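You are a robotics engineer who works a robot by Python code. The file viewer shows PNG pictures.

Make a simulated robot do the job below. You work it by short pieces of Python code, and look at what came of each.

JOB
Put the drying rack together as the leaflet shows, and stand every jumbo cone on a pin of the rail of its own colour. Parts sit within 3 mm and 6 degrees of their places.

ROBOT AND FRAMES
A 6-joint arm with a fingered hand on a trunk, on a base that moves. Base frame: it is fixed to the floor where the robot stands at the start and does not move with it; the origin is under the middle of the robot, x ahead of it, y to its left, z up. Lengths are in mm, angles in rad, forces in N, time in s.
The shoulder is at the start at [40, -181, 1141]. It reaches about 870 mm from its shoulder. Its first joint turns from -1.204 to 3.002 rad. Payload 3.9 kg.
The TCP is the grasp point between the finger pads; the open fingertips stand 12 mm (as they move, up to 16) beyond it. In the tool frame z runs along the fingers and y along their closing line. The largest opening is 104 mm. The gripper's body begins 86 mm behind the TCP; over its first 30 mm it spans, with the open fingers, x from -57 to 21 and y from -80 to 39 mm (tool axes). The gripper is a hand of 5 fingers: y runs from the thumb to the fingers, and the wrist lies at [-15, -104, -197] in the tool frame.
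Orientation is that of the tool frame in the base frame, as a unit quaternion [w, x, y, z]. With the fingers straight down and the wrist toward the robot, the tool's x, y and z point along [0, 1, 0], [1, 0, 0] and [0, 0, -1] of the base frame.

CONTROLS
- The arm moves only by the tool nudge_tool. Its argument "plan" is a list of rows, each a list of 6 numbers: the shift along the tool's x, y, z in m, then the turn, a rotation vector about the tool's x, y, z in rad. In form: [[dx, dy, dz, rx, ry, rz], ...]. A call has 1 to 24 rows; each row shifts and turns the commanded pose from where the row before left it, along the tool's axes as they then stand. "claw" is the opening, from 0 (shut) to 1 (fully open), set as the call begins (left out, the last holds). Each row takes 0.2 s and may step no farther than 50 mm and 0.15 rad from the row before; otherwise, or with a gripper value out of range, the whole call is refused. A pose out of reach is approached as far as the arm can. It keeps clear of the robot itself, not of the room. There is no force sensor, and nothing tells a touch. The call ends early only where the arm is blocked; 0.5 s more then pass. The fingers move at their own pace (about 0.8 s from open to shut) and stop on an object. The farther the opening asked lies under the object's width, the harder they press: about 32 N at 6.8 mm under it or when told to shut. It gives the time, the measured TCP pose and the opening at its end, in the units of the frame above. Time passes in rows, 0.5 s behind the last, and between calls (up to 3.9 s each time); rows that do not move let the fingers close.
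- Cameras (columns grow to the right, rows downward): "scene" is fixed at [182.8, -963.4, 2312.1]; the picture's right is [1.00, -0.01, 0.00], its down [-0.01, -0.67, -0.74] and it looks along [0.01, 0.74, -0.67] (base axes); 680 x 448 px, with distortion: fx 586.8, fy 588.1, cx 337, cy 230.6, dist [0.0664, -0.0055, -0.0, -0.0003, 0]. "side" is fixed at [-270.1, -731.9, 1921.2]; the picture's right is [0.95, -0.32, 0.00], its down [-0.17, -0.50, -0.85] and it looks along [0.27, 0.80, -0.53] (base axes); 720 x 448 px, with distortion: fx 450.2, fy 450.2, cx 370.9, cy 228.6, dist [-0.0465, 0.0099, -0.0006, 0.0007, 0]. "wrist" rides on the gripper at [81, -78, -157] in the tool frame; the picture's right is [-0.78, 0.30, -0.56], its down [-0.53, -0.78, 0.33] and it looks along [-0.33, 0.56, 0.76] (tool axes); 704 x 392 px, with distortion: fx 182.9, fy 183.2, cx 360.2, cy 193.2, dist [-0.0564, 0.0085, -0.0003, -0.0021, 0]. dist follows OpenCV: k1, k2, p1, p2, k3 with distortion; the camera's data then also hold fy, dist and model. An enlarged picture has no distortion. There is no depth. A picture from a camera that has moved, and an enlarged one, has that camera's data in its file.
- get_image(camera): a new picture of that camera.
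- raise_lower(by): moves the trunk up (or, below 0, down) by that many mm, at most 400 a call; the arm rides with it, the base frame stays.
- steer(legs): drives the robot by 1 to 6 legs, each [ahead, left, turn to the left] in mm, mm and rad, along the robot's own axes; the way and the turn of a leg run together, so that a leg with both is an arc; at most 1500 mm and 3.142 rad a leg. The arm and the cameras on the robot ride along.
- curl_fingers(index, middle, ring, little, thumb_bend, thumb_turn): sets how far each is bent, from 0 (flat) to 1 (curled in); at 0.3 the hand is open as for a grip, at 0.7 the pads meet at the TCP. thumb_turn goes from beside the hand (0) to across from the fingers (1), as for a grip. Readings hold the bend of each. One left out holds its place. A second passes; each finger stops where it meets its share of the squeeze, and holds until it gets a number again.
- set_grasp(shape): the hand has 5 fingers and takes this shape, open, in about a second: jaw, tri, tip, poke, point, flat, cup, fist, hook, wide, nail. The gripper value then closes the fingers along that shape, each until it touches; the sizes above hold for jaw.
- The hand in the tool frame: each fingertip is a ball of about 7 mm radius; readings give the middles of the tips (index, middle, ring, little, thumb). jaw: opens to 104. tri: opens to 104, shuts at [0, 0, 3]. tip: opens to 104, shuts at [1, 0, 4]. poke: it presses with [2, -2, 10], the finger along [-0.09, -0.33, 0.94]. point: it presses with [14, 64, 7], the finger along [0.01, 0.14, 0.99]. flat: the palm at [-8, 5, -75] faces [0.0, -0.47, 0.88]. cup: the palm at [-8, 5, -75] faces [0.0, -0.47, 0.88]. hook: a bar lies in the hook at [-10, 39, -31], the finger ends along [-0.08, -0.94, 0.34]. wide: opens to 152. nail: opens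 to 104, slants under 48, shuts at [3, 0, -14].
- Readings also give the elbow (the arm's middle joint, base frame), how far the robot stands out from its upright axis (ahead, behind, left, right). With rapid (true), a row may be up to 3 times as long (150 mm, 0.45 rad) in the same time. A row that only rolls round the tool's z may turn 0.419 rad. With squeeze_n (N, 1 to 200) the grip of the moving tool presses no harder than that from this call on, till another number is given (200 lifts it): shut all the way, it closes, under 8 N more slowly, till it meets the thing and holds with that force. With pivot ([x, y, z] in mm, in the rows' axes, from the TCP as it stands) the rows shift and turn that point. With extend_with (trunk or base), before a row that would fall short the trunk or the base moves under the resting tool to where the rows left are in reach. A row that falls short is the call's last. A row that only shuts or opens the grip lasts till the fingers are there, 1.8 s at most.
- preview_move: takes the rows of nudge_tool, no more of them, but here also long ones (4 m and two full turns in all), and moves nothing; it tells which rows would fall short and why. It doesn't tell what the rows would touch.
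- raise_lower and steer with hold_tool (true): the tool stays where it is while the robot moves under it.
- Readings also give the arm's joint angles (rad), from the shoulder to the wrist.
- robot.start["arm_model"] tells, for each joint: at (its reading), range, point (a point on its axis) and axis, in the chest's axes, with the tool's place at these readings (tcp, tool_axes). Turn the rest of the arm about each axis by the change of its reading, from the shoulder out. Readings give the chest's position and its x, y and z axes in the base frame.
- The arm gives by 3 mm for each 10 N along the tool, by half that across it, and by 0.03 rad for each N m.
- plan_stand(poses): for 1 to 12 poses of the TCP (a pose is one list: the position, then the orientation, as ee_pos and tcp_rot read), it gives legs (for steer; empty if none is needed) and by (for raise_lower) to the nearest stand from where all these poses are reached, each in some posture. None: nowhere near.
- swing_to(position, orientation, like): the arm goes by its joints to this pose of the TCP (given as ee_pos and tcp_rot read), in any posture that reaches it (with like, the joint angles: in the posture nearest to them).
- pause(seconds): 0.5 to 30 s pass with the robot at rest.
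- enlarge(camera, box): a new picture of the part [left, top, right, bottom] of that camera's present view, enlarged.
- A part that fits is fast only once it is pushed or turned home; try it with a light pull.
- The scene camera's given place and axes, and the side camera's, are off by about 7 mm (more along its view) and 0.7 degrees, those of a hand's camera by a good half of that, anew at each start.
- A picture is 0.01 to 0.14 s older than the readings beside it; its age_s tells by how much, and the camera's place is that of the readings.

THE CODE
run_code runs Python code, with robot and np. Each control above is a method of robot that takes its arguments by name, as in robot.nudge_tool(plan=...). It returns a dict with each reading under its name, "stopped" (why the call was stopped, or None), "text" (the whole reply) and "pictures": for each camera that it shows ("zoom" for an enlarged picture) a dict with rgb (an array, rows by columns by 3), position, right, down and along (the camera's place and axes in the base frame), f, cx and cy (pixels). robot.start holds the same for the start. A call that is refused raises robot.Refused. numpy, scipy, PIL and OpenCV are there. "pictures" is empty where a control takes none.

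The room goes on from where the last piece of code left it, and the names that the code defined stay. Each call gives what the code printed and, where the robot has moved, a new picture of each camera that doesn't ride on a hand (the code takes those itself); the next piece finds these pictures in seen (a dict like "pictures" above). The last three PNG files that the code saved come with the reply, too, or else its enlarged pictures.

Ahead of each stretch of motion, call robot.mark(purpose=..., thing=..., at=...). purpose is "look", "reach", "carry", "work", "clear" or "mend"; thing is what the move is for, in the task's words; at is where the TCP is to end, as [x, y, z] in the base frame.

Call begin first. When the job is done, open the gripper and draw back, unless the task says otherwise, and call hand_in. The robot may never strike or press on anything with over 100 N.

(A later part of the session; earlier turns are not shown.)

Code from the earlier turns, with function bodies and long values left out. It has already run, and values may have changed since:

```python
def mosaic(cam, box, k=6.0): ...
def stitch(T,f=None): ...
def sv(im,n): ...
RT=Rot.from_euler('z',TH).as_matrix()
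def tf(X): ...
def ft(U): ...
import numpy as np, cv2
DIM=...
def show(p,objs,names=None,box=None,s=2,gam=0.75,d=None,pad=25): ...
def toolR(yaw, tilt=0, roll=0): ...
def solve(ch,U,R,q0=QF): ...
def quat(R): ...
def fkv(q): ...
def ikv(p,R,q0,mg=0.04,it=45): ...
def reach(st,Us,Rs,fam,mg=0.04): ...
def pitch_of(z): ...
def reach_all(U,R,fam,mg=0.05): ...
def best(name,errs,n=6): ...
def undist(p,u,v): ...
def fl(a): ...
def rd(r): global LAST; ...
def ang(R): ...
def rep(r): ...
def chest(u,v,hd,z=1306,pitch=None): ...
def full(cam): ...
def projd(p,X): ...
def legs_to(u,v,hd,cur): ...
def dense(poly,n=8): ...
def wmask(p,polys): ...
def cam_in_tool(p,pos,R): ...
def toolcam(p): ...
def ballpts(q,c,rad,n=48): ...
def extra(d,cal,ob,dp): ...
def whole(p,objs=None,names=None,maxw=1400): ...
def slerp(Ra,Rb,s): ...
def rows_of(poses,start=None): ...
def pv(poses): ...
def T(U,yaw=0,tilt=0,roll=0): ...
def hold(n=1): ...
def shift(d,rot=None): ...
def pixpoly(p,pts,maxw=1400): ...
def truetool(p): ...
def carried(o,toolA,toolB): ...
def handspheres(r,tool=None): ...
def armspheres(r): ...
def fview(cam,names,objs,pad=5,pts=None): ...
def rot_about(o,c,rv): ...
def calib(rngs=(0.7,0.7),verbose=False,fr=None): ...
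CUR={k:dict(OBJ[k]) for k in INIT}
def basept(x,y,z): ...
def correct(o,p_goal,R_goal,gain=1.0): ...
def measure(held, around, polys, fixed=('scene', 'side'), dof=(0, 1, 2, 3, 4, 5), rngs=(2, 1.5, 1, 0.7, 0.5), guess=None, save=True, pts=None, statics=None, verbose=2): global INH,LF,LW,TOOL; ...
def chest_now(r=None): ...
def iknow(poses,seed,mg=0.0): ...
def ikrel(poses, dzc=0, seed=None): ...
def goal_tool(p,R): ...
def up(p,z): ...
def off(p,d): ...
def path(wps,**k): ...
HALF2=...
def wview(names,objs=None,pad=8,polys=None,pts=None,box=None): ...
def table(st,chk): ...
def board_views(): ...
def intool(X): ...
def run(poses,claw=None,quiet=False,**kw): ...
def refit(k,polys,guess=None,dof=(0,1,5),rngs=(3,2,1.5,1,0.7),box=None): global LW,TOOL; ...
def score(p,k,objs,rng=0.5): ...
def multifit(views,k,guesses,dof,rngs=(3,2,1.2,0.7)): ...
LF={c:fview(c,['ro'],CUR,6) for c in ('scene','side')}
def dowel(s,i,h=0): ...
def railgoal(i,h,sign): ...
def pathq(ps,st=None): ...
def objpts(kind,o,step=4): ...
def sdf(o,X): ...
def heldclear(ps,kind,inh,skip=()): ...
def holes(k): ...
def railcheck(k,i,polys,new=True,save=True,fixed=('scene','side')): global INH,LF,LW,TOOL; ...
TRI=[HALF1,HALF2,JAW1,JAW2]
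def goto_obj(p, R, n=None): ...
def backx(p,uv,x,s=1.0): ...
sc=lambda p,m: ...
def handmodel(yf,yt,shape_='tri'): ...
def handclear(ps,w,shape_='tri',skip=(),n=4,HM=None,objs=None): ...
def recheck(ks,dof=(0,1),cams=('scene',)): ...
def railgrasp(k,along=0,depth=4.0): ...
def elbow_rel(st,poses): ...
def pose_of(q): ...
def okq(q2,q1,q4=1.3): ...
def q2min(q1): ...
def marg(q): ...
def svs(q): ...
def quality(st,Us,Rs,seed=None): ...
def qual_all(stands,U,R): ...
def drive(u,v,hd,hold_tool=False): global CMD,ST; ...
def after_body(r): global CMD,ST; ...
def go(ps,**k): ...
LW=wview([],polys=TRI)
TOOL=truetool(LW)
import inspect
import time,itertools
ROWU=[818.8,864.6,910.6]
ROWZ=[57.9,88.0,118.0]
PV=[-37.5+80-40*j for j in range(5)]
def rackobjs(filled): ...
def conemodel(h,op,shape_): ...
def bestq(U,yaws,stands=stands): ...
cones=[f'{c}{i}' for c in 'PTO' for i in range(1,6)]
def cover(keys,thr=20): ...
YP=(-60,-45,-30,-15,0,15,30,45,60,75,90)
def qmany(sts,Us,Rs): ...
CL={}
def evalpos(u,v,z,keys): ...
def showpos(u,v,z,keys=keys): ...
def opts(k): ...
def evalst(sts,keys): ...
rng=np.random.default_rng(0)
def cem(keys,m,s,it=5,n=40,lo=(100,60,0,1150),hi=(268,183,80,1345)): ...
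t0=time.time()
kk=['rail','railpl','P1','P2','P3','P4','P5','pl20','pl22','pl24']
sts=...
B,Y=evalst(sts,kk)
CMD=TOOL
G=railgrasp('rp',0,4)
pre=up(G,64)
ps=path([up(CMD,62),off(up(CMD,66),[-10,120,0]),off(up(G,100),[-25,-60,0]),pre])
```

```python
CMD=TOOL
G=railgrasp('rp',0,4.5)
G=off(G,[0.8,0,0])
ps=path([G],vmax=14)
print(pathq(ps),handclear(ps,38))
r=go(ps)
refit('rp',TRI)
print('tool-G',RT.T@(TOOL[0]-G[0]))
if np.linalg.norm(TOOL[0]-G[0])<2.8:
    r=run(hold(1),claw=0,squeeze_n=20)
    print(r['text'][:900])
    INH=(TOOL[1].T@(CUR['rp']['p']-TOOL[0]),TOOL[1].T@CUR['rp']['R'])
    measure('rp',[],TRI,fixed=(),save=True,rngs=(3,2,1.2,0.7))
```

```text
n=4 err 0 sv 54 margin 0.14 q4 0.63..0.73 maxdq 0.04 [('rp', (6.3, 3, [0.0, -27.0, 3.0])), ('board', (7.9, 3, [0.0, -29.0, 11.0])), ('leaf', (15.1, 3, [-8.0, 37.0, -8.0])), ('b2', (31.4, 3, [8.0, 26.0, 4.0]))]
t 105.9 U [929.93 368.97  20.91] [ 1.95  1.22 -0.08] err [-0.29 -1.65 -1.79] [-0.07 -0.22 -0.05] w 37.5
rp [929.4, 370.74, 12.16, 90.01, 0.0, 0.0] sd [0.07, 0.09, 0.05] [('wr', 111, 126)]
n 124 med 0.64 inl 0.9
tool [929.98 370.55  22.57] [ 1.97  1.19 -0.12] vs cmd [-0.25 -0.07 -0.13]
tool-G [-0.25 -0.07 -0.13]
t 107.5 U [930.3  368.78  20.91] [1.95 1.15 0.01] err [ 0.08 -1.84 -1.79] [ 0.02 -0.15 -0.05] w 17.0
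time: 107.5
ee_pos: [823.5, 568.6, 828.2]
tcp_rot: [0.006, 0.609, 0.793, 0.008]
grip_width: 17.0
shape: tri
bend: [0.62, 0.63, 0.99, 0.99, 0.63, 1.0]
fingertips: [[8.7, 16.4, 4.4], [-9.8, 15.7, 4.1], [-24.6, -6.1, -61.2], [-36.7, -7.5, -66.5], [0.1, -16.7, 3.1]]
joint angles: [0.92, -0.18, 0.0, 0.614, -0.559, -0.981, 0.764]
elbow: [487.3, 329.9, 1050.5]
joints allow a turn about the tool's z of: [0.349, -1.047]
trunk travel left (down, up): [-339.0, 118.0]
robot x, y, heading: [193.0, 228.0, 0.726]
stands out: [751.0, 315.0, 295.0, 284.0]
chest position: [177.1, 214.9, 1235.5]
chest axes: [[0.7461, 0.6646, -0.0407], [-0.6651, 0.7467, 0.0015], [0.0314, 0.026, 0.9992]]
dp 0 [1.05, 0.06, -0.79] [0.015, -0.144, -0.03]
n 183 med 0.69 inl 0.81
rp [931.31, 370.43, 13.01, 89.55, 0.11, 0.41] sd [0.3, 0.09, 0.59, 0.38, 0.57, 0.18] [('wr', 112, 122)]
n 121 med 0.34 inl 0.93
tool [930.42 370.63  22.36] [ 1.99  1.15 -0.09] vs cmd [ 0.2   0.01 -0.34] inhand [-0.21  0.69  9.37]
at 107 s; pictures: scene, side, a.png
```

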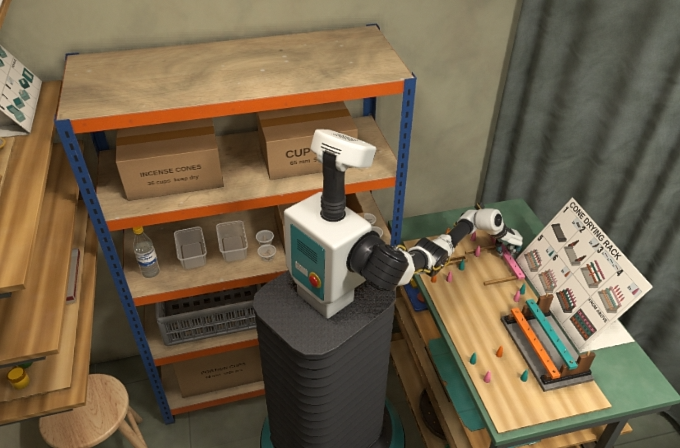

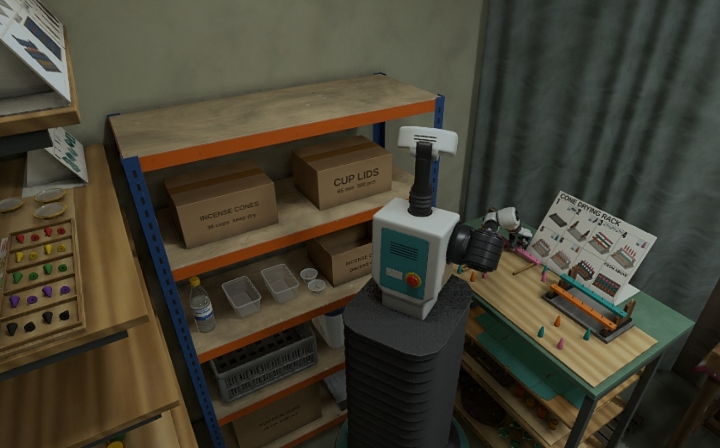

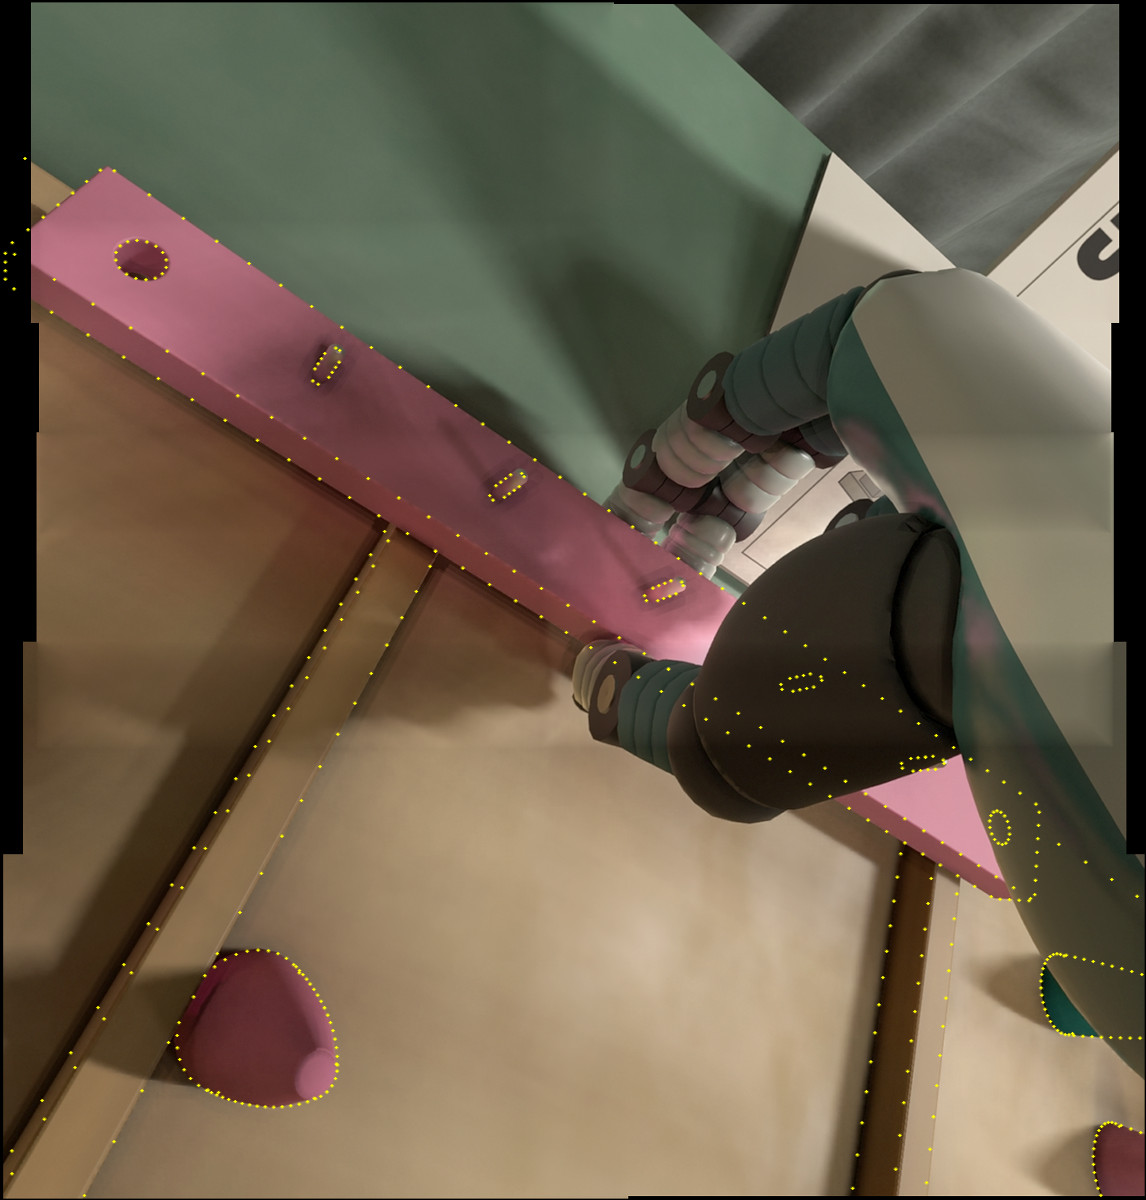

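```python
CMD=TOOL
hv=goal_tool(*railgoal(2,DIM['dH']+6,1));print(tf(hv[0]),ang(hv[1]))
ps=path([up(CMD,75),(ft([916,290,152]),hv[1]),(ft([908,60,154]),hv[1]),up(hv,14),hv],vmax=42)
print(pathq(ps));print(heldclear(ps[1:],'rail',INH,skip=('rp',)));print(handclear(ps,22,skip=('rp',)))
print([tf(p[0]).round().tolist() for p in ps])
print(pv(ps))
```

```text
[909.85 -36.25 136.92] [2.52 1.56 0.  ]
n=18 err 0 sv 50 margin 0.14 q4 0.67..1.81 maxdq 0.16
[('sA', (10.6, 16)), ('sB', (10.6, 16)), ('leaf', (31.5, 0)), ('b2', (35.5, 0))]
[('leaf', (18.3, 0, [-8.0, 31.0, -8.0])), ('board', (18.5, 0, [0.0, -21.0, 11.0])), ('sA', (24.2, 11, [-8.0, 19.0, 10.0])), ('rt', (32.0, 17, [0.0, -21.0, 11.0]))]
[[930.0, 371.0, 33.0], [930.0, 371.0, 56.0], [930.0, 371.0, 84.0], [929.0, 362.0, 102.0], [925.0, 341.0, 118.0], [920.0, 311.0, 138.0], [916.0, 286.0, 151.0], [915.0, 254.0, 152.0], [913.0, 214.0, 153.0], [912.0, 174.0, 153.0], [911.0, 134.0, 153.0], [909.0, 93.0, 154.0], [908.0, 53.0, 154.0], [909.0, 16.0, 153.0], [909.0, -12.0, 152.0], [910.0, -31.0, 151.0], [910.0, -36.0, 144.0], [910.0, -36.0, 137.0]]
every row is in reach
fingertips at the last pose, as now bent (base frame): [[909.0, 180.0, 939.0], [913.0, 162.0, 939.0], [893.0, 141.0, 1003.0], [896.0, 130.0, 1008.0], [879.0, 163.0, 939.0]]
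at 107 s; pictures: scene, side
```

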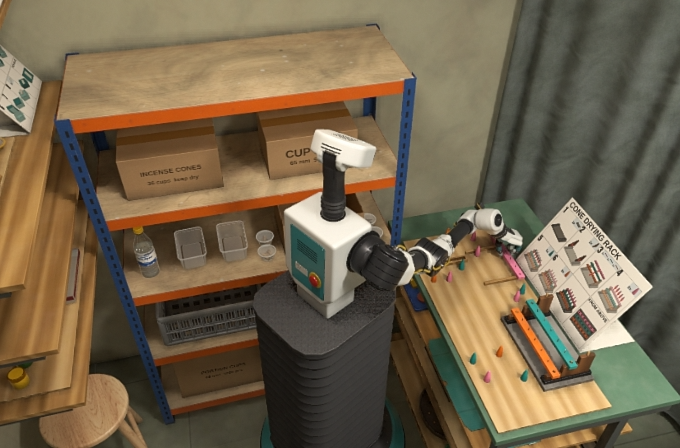

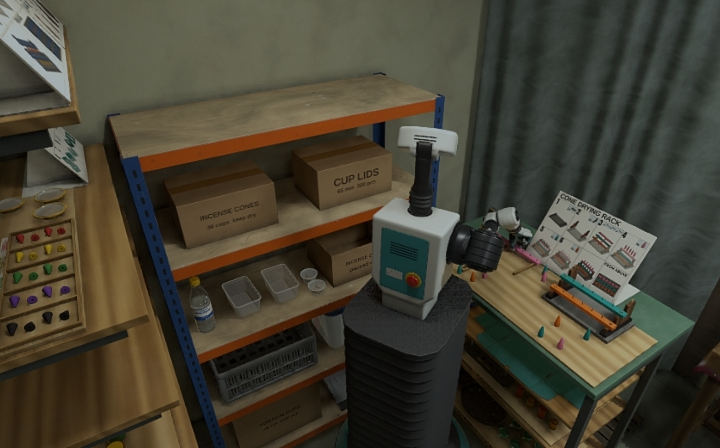

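```python
robot.mark(purpose='carry',thing='pink rail',at=fl(hv[0]))
r=go(ps)
railcheck('rp',2,TRI)
```

```text
t 111.5 U [909.49 -37.86 135.51] [2.52 1.35 0.31] err [-0.36 -1.61 -1.41] [0.29 0.22 0.01] w 16.9
rp [909.49, -37.92, 126.18, 91.52, 0.46, 0.08] sd [0.13, 0.09, 0.17, 0.09, 0.36, 0.06] [('wr', 112, 121), ('sc', 127, 135), ('si', 131, 141)]
sA [864.27, 77.32, 16.0, 0.27, 0.0, -0.36] sd [0.21, 0.36, 0.24, 0.25] [('wr', 19, 23), ('si', 54, 66)]
sB [864.94, -151.75, 16.0, 0.03, 0.0, -0.14] sd [0.07, 0.19, 0.17, 0.1] [('wr', 65, 83), ('sc', 104, 124), ('si', 78, 116)]
dp 0 [-0.0, -0.69, 0.09] [-0.009, 0.035, -0.061]
n 1191 med 0.56 inl 0.88
sA hole-dowel [-3.86 -1.27] above step 19.2
sB hole-dowel [ 1.56 -1.27] above step 21.0
tool vs cmd [-1.5  -0.8  -0.67]
at 111 s; pictures: scene, side, a.png, b.png, c.png
```

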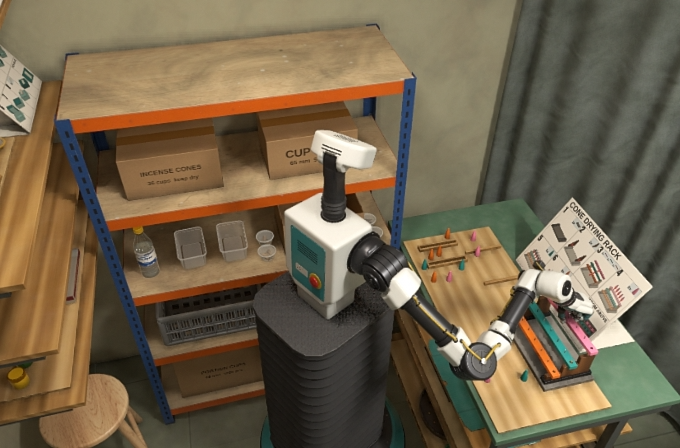

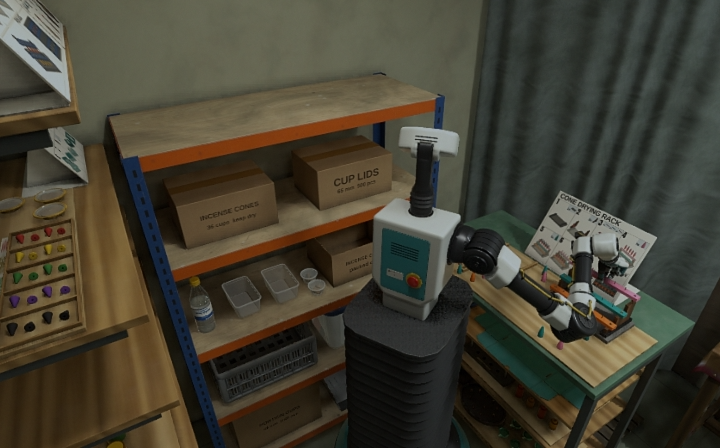

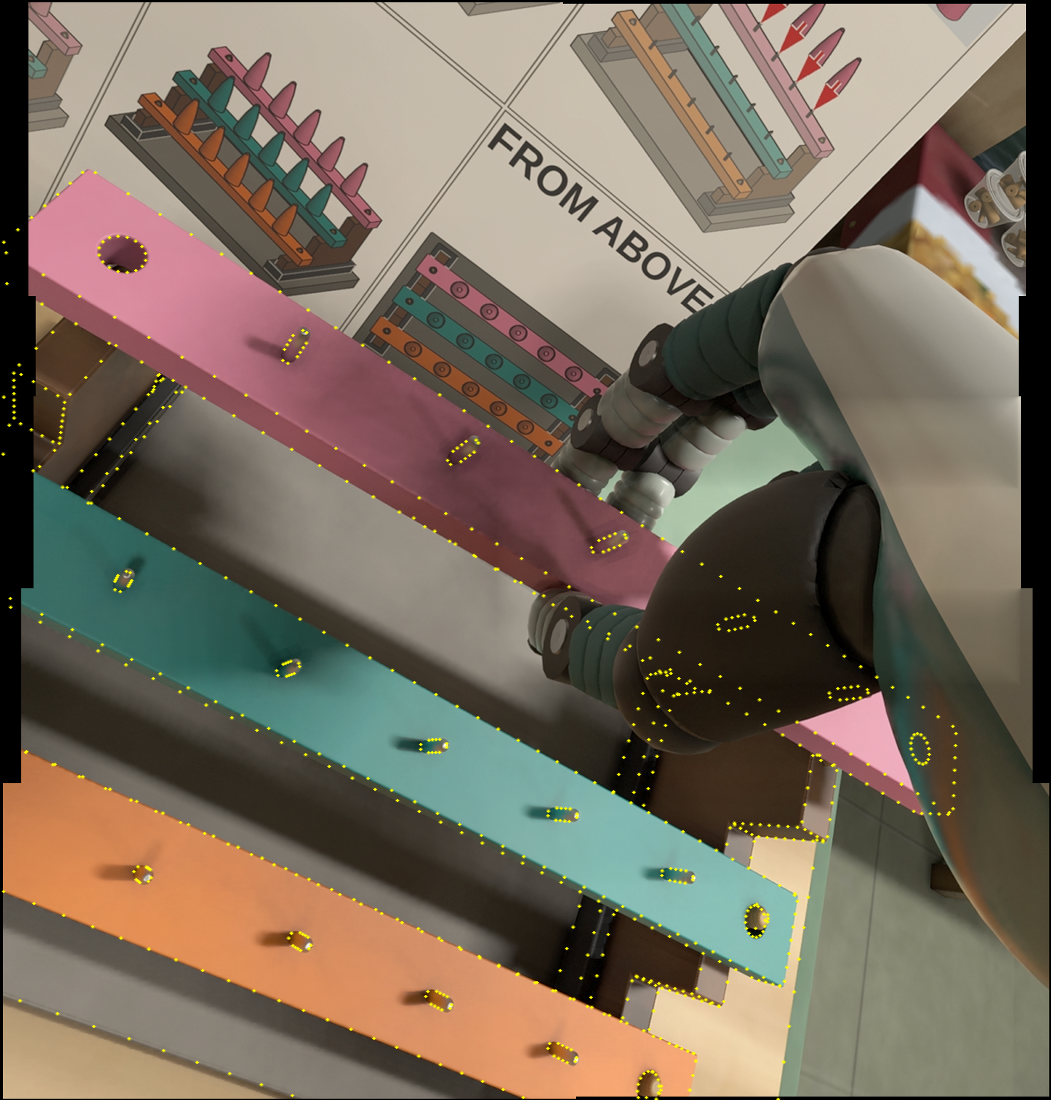

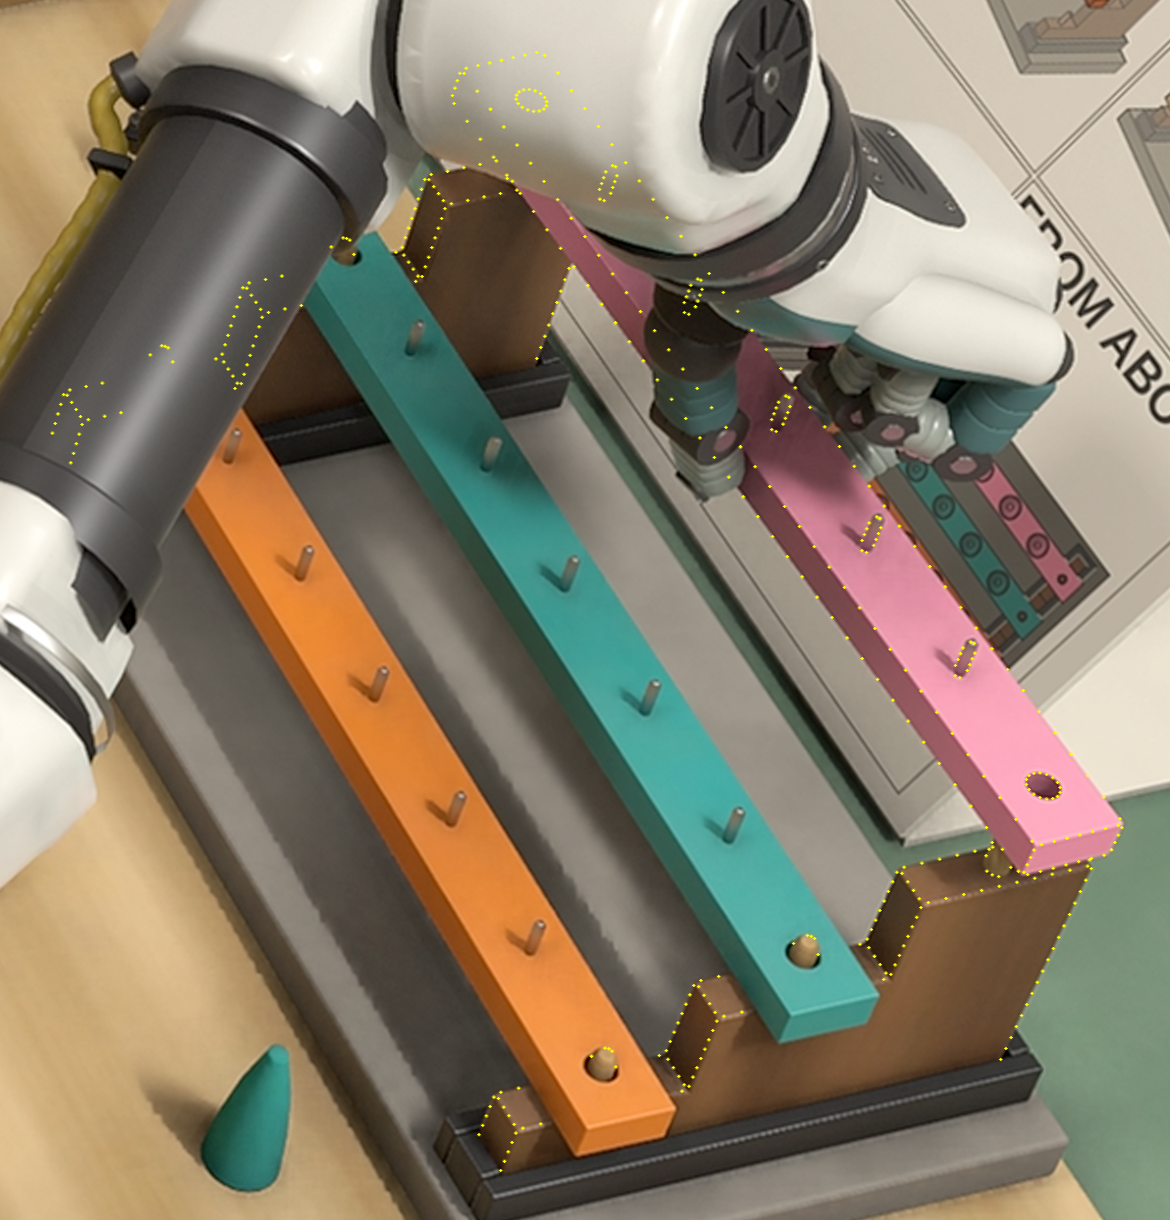

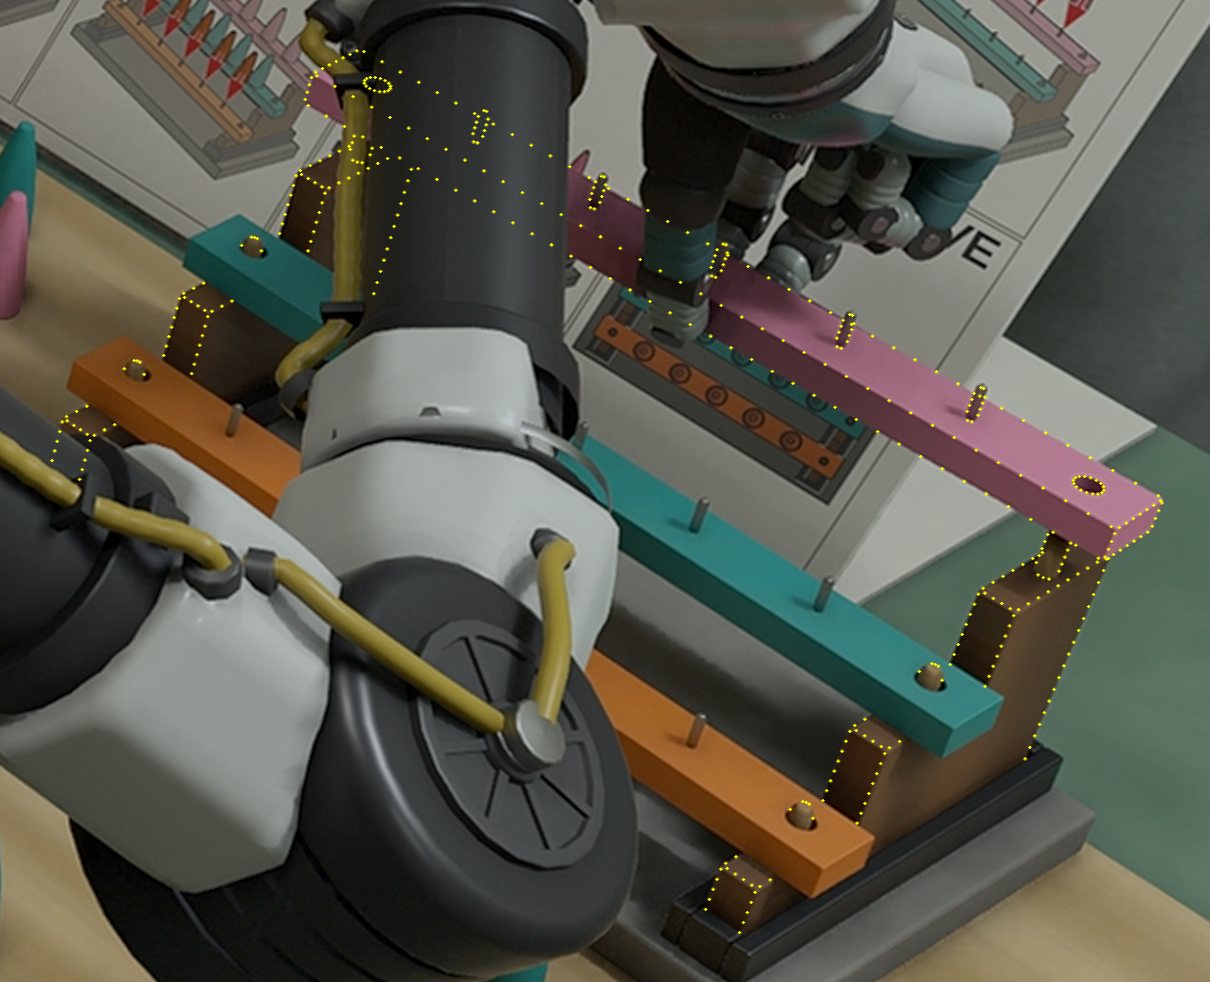

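```python
tg=goto_obj(*railgoal(2,DIM['dH']+2.2,1))
robot.mark(purpose='work',thing='pink rail',at=fl(up(tg,-18)[0]))
r=run([tg,tg])
railcheck('rp',2,TRI,save=False);sv(show(LF['scene'],CUR,['rp'],s=1),'a.png')
```

```text
t 112.2 U [911.92 -38.01 132.61] [1.12 1.71 0.6 ] err [ 0.91 -2.98 -1.91] [ 0.14 -0.06 -0.03] w 16.9
rp [911.81, -37.66, 123.43, 90.15, 0.08, -0.15] sd [0.14, 0.09, 0.17, 0.09, 0.36, 0.06] [('wr', 109, 120), ('sc', 127, 134), ('si', 124, 143)]
sA [864.45, 77.43, 16.0, 0.25, 0.0, -0.26] sd [0.25, 0.33, 0.2, 0.22] [('wr', 22, 25), ('si', 55, 68)]
sB [864.9, -151.7, 16.0, -0.03, 0.0, -0.07] sd [0.07, 0.2, 0.18, 0.11] [('wr', 56, 75), ('sc', 98, 118), ('si', 75, 112)]
dp 0 [0.25, 0.36, 0.58] [0.083, 0.071, -0.012]
n 1176 med 0.62 inl 0.89
sA hole-dowel [ 1.02 -0.88] above step 17.2
sB hole-dowel [ 1.19 -0.94] above step 17.5
tool vs cmd [-0.22 -1.74 -1.37]
at 112 s; pictures: scene, side, a.png
```

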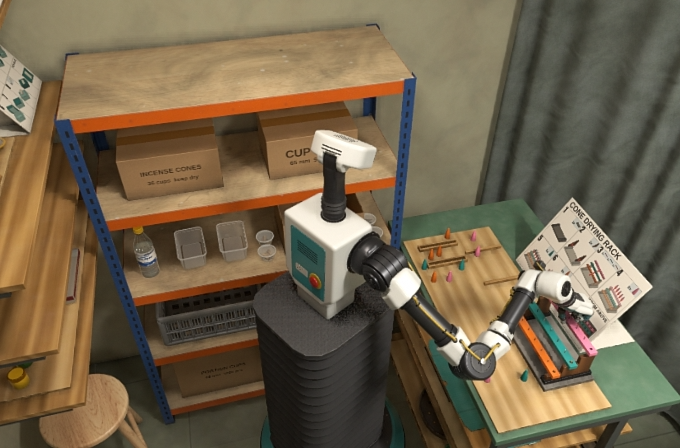

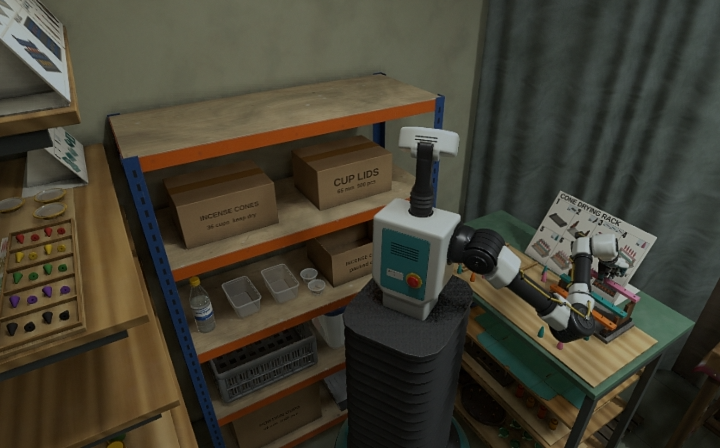

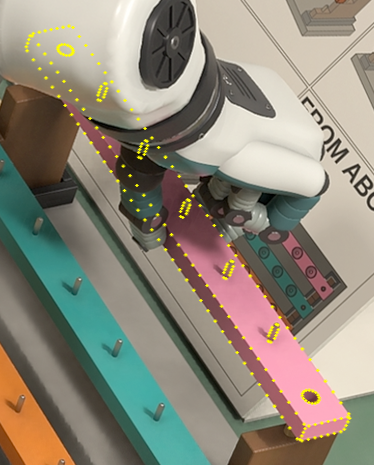

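```python
tg=shift([-1.1,0.9,0])
r=run([tg,up(tg,-1.5),up(tg,-3.5),up(tg,-5.5),up(tg,-7)])
railcheck('rp',2,TRI,save=False);sv(show(LF['scene'],CUR,['rp'],s=1),'a.png')
```

```text
t 113.7 U [910.78 -35.39 125.41] [1.21 1.71 0.6 ] err [ 0.87 -1.25 -2.11] [ 0.14 -0.06  0.06] w 16.9
rp [910.19, -35.46, 115.97, 90.23, 0.26, -0.22] sd [0.14, 0.09, 0.18, 0.1, 0.36, 0.06] [('wr', 112, 120), ('sc', 128, 134), ('si', 118, 141)]
sA [864.35, 77.37, 16.0, 0.21, 0.0, -0.43] sd [0.21, 0.34, 0.25, 0.25] [('wr', 19, 22), ('si', 44, 56)]
sB [864.92, -151.91, 16.0, 0.13, 0.0, -0.27] sd [0.07, 0.21, 0.19, 0.1] [('wr', 57, 75), ('sc', 86, 110), ('si', 69, 100)]
dp 0 [0.09, 1.0, -0.82] [0.061, 0.021, 0.073]
n 1115 med 0.59 inl 0.88
sA hole-dowel [-0.65  1.1 ] above step 9.4
sB hole-dowel [-0.29  1.  ] above step 10.4
tool vs cmd [-0.8  -0.44 -1.67]
at 114 s; pictures: scene, side, a.png
```

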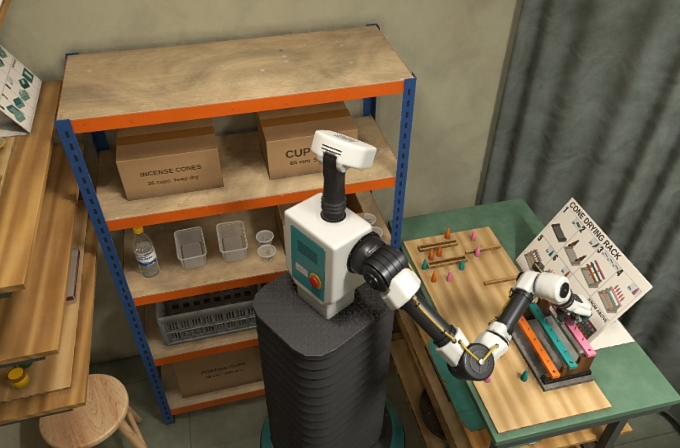

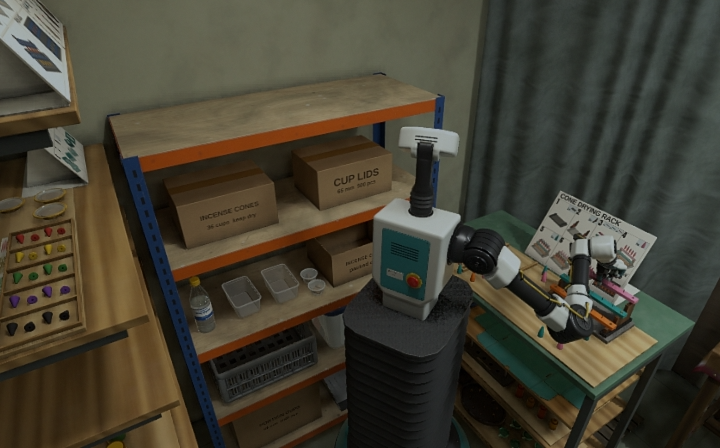

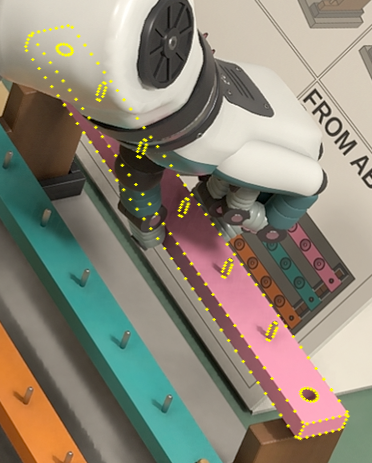

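```python
r=run([shift([0.3,-0.7,z]) for z in (-2,-5,-8,-10,-11.3)])
railcheck('rp',2,TRI,save=False);sv(show(LF['scene'],CUR,['rp'],s=2),'a.png')
```

```text
t 114.8 U [909.43 -36.82 115.51] [1.21 1.71 0.6 ] err [-0.78 -1.98 -0.71] [ 0.14 -0.06  0.06] w 16.9
rp [910.12, -36.87, 106.31, 90.22, -0.15, -0.39] sd [0.14, 0.09, 0.18, 0.1, 0.37, 0.06] [('wr', 109, 121), ('sc', 116, 133), ('si', 118, 132)]
sA [864.39, 77.04, 16.0, 0.02, 0.0, -0.68] sd [0.18, 0.39, 0.31, 0.23] [('wr', 23, 33), ('si', 46, 61)]
sB [864.91, -152.0, 16.0, 0.17, 0.0, -0.25] sd [0.07, 0.2, 0.19, 0.1] [('wr', 50, 73), ('sc', 87, 117), ('si', 60, 92)]
dp 0 [0.23, 0.64, 0.39] [0.07, 0.023, -0.002]
n 1104 med 0.59 inl 0.86
sA hole-dowel [-0.76 -0.27] above step 0.6
sB hole-dowel [-0.37 -0.33] above step -0.1
tool vs cmd [-1.27 -1.21  0.04]
at 115 s; pictures: scene, side, a.png
```

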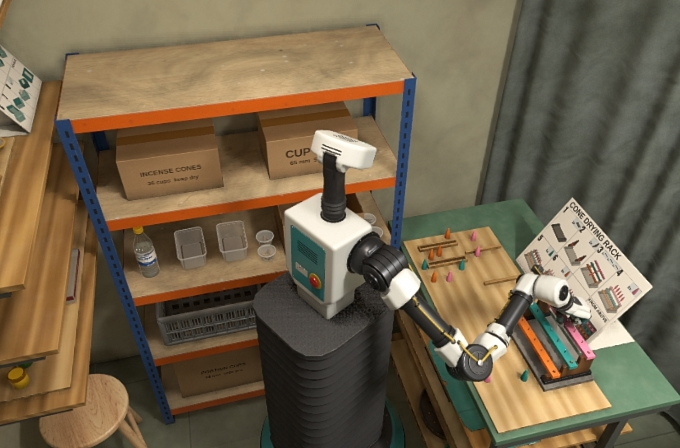

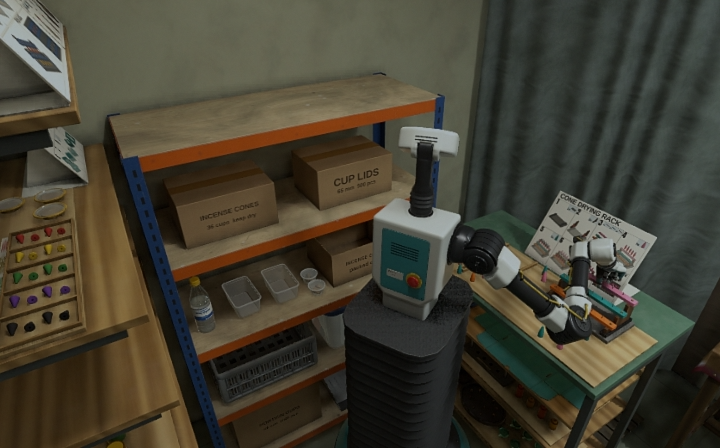

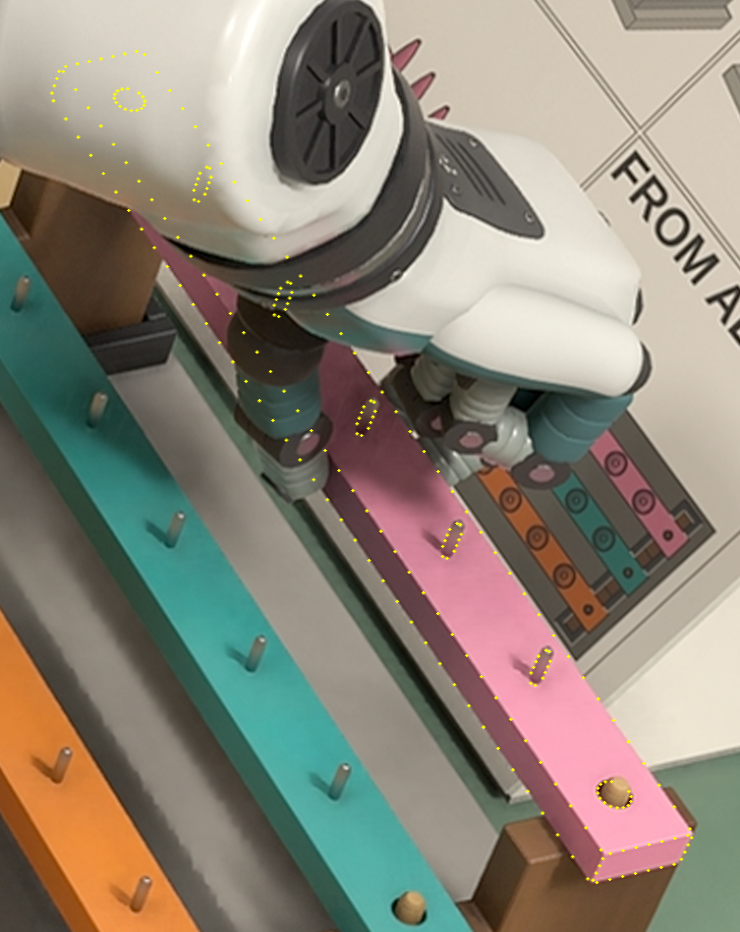

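```python
p=stitch(mosaic('scene',[560,225,655,345]),3550);sv(whole(p,{},maxw=1200),'a.png')
vs=recheck(['P4','T3','P5','T4','O4','T5','P3','T2','P2','P1'])
sv(whole(vs[0],CUR,maxw=1200),'b.png')
```

```text
P4 moved [1.47 0.84 0.  ] score [0.38]
T3 moved [ 0.61 -0.59  0.  ] score [0]
P5 moved [ 0.   -0.37  0.  ] score [0.47]
T4 moved [0. 0. 0.] score [0]
O4 moved [0. 0. 0.] score [0]
T5 moved [-0.13 -0.22  0.  ] score [1.0]
P3 moved [-0.11 -0.11  0.  ] score [0.89]
T2 moved [0.03 0.09 0.  ] score [0.98]
P2 moved [ 0.01 -0.05  0.  ] score [0.89]
P1 moved [-0.07 -0.19  0.  ] score [0.8]
at 115 s; pictures: a.png, b.png
```

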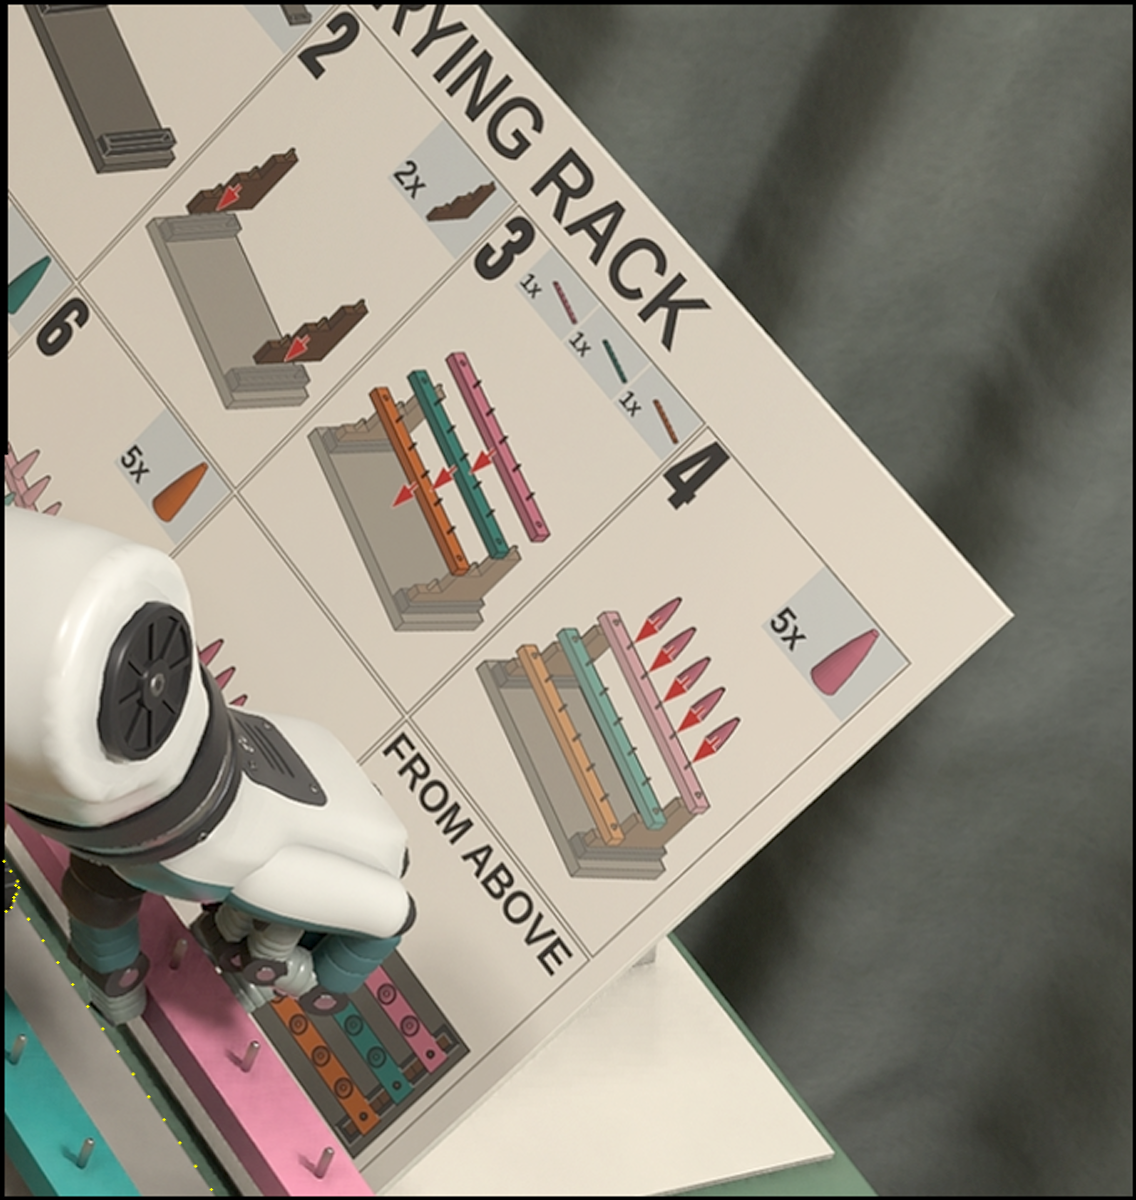

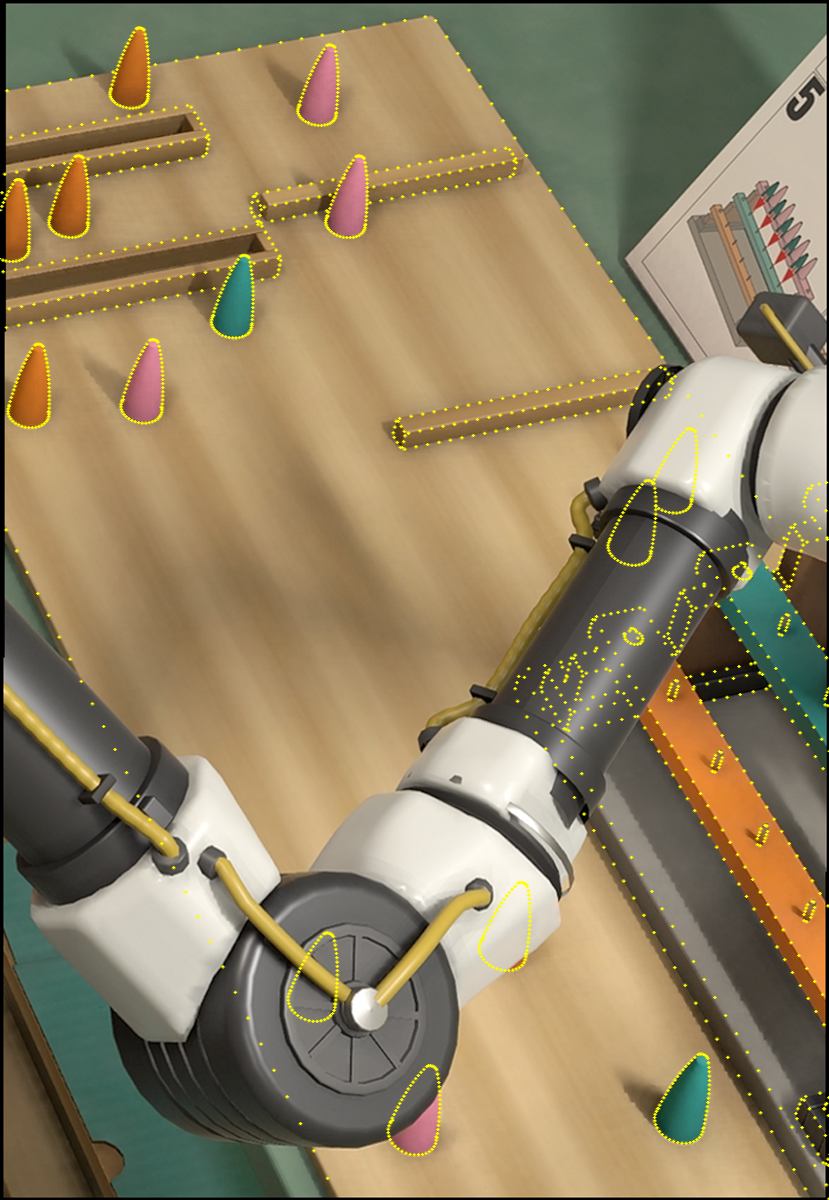

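```python
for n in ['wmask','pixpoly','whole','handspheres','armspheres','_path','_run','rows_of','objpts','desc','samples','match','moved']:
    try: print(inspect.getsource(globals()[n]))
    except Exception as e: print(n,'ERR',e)
print(TRI)
HG=28.0;CY=1.3;CX=-0.3;TILT=3.0
def conegrasp(k,yaw,h=HG):
    R=toolR(yaw,TILT,0);c=CUR[k]['p']+[0,0,h]
    return (c-R@[CX,CY,3.5],R)
def pinbase(i,j):
    o=CUR[['ro','rt','rp'][i]];a=(2-j)*DIM['pp']*np.sign(o['R'][:,0]@RT[:,1]);return o['p']+o['R']@[a,0,DIM['rH']]
G=conegrasp('P4',-35)
ps=path([up(CMD,40),(ft([893,90,168]),slerp(CMD[1],G[1],0.6) if False else toolR(-22,2,0)),up(G,112),up(G,9)])
print(pathq(ps),handclear(ps,34));print([tf(p[0]).round().tolist() for p in ps]);print([tf(pinbase(2,j)) for j in range(5)])
```

```text
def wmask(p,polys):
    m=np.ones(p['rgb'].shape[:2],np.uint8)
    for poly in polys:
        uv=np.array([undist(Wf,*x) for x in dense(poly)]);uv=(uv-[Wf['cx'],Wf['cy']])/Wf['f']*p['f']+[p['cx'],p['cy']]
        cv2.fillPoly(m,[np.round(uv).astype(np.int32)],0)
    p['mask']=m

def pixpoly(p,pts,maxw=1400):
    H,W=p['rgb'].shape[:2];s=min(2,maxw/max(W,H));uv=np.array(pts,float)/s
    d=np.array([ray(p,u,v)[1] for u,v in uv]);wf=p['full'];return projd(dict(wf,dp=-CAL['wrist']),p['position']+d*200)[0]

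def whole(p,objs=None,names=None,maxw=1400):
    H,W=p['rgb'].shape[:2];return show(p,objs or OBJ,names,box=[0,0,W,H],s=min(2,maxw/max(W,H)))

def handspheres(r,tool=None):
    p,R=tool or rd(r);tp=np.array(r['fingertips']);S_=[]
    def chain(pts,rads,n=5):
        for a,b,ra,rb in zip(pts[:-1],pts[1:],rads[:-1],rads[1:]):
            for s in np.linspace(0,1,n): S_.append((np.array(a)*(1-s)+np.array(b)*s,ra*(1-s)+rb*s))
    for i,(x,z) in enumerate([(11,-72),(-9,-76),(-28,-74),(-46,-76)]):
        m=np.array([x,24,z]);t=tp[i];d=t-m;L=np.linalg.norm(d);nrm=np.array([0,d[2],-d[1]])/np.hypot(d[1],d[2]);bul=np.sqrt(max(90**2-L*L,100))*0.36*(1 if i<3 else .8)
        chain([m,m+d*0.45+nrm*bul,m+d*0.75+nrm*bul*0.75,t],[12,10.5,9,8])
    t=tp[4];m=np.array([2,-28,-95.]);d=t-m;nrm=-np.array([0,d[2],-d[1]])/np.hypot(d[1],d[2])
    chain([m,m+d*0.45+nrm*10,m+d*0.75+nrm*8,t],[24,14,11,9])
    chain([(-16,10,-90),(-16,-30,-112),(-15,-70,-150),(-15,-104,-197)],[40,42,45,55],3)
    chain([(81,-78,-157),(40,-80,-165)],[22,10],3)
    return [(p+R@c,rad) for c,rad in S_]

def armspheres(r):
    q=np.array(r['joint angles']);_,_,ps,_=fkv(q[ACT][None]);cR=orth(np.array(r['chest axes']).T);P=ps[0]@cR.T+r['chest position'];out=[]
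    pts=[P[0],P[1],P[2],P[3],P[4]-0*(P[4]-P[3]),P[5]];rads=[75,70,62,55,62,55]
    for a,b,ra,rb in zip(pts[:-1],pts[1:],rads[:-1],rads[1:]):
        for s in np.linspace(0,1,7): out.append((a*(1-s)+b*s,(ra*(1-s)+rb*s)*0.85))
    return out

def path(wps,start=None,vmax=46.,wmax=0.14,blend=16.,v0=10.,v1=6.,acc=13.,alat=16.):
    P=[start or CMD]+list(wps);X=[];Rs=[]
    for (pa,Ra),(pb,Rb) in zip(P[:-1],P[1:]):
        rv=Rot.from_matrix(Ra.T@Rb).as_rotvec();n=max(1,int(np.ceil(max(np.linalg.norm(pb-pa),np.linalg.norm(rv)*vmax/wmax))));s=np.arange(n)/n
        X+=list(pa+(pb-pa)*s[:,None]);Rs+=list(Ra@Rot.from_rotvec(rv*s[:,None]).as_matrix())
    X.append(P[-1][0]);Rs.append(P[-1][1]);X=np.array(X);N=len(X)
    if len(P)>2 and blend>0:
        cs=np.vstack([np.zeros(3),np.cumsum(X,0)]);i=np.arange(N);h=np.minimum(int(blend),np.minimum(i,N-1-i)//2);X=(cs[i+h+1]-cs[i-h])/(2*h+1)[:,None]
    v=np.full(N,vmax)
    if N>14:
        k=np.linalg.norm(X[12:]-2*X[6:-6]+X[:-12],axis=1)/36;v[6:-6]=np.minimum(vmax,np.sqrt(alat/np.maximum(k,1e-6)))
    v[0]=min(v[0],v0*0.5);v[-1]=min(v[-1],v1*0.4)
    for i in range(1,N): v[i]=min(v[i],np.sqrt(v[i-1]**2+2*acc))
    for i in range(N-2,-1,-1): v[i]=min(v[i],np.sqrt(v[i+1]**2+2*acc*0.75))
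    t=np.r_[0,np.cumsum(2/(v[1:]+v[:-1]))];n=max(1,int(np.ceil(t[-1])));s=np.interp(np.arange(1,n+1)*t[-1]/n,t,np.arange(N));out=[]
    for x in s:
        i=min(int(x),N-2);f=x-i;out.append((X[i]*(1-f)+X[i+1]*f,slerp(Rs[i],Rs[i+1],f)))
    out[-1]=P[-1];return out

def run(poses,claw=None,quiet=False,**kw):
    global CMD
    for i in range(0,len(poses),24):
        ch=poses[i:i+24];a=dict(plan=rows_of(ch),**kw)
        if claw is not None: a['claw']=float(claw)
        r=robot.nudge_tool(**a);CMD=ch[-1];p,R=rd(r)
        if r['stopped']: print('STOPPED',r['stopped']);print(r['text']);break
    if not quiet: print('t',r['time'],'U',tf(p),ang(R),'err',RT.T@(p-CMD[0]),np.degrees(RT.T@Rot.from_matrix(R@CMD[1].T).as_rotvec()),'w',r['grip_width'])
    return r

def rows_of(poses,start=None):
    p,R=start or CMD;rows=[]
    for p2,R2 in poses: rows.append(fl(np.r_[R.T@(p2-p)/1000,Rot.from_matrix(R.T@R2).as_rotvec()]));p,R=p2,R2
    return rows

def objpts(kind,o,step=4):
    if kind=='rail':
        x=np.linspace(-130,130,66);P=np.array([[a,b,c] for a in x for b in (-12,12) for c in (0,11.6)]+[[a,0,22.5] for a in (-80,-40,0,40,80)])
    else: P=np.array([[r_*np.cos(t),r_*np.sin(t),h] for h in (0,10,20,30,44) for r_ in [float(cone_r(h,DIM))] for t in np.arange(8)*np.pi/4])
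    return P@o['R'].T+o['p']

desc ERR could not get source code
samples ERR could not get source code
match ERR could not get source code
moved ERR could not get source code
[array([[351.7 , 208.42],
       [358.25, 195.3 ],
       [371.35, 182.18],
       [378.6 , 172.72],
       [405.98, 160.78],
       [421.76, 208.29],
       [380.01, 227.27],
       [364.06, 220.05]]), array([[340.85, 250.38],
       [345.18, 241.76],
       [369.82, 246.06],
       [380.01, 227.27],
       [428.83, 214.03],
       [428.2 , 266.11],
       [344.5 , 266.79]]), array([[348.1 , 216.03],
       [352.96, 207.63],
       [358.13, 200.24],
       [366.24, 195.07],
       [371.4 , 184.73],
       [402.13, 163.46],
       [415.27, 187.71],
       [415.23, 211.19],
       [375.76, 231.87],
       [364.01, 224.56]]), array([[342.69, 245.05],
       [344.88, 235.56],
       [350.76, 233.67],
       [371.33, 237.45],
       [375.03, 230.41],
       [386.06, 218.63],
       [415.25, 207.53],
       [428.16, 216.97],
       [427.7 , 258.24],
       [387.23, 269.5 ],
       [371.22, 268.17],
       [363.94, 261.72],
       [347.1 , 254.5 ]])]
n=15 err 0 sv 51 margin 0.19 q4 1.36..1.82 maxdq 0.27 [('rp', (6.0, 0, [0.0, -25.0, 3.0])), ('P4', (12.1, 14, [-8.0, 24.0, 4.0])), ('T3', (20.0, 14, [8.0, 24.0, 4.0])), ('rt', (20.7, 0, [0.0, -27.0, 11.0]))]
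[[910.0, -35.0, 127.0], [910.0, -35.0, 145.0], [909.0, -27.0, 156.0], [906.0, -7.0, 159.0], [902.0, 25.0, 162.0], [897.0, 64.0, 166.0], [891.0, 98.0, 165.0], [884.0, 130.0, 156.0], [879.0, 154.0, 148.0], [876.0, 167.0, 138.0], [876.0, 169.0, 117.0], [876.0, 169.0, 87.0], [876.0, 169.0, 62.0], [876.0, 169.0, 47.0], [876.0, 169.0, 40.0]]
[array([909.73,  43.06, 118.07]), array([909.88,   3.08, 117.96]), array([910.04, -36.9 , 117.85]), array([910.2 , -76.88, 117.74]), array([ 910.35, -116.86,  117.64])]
at 115 s; pictures: none, as the robot has not moved
```

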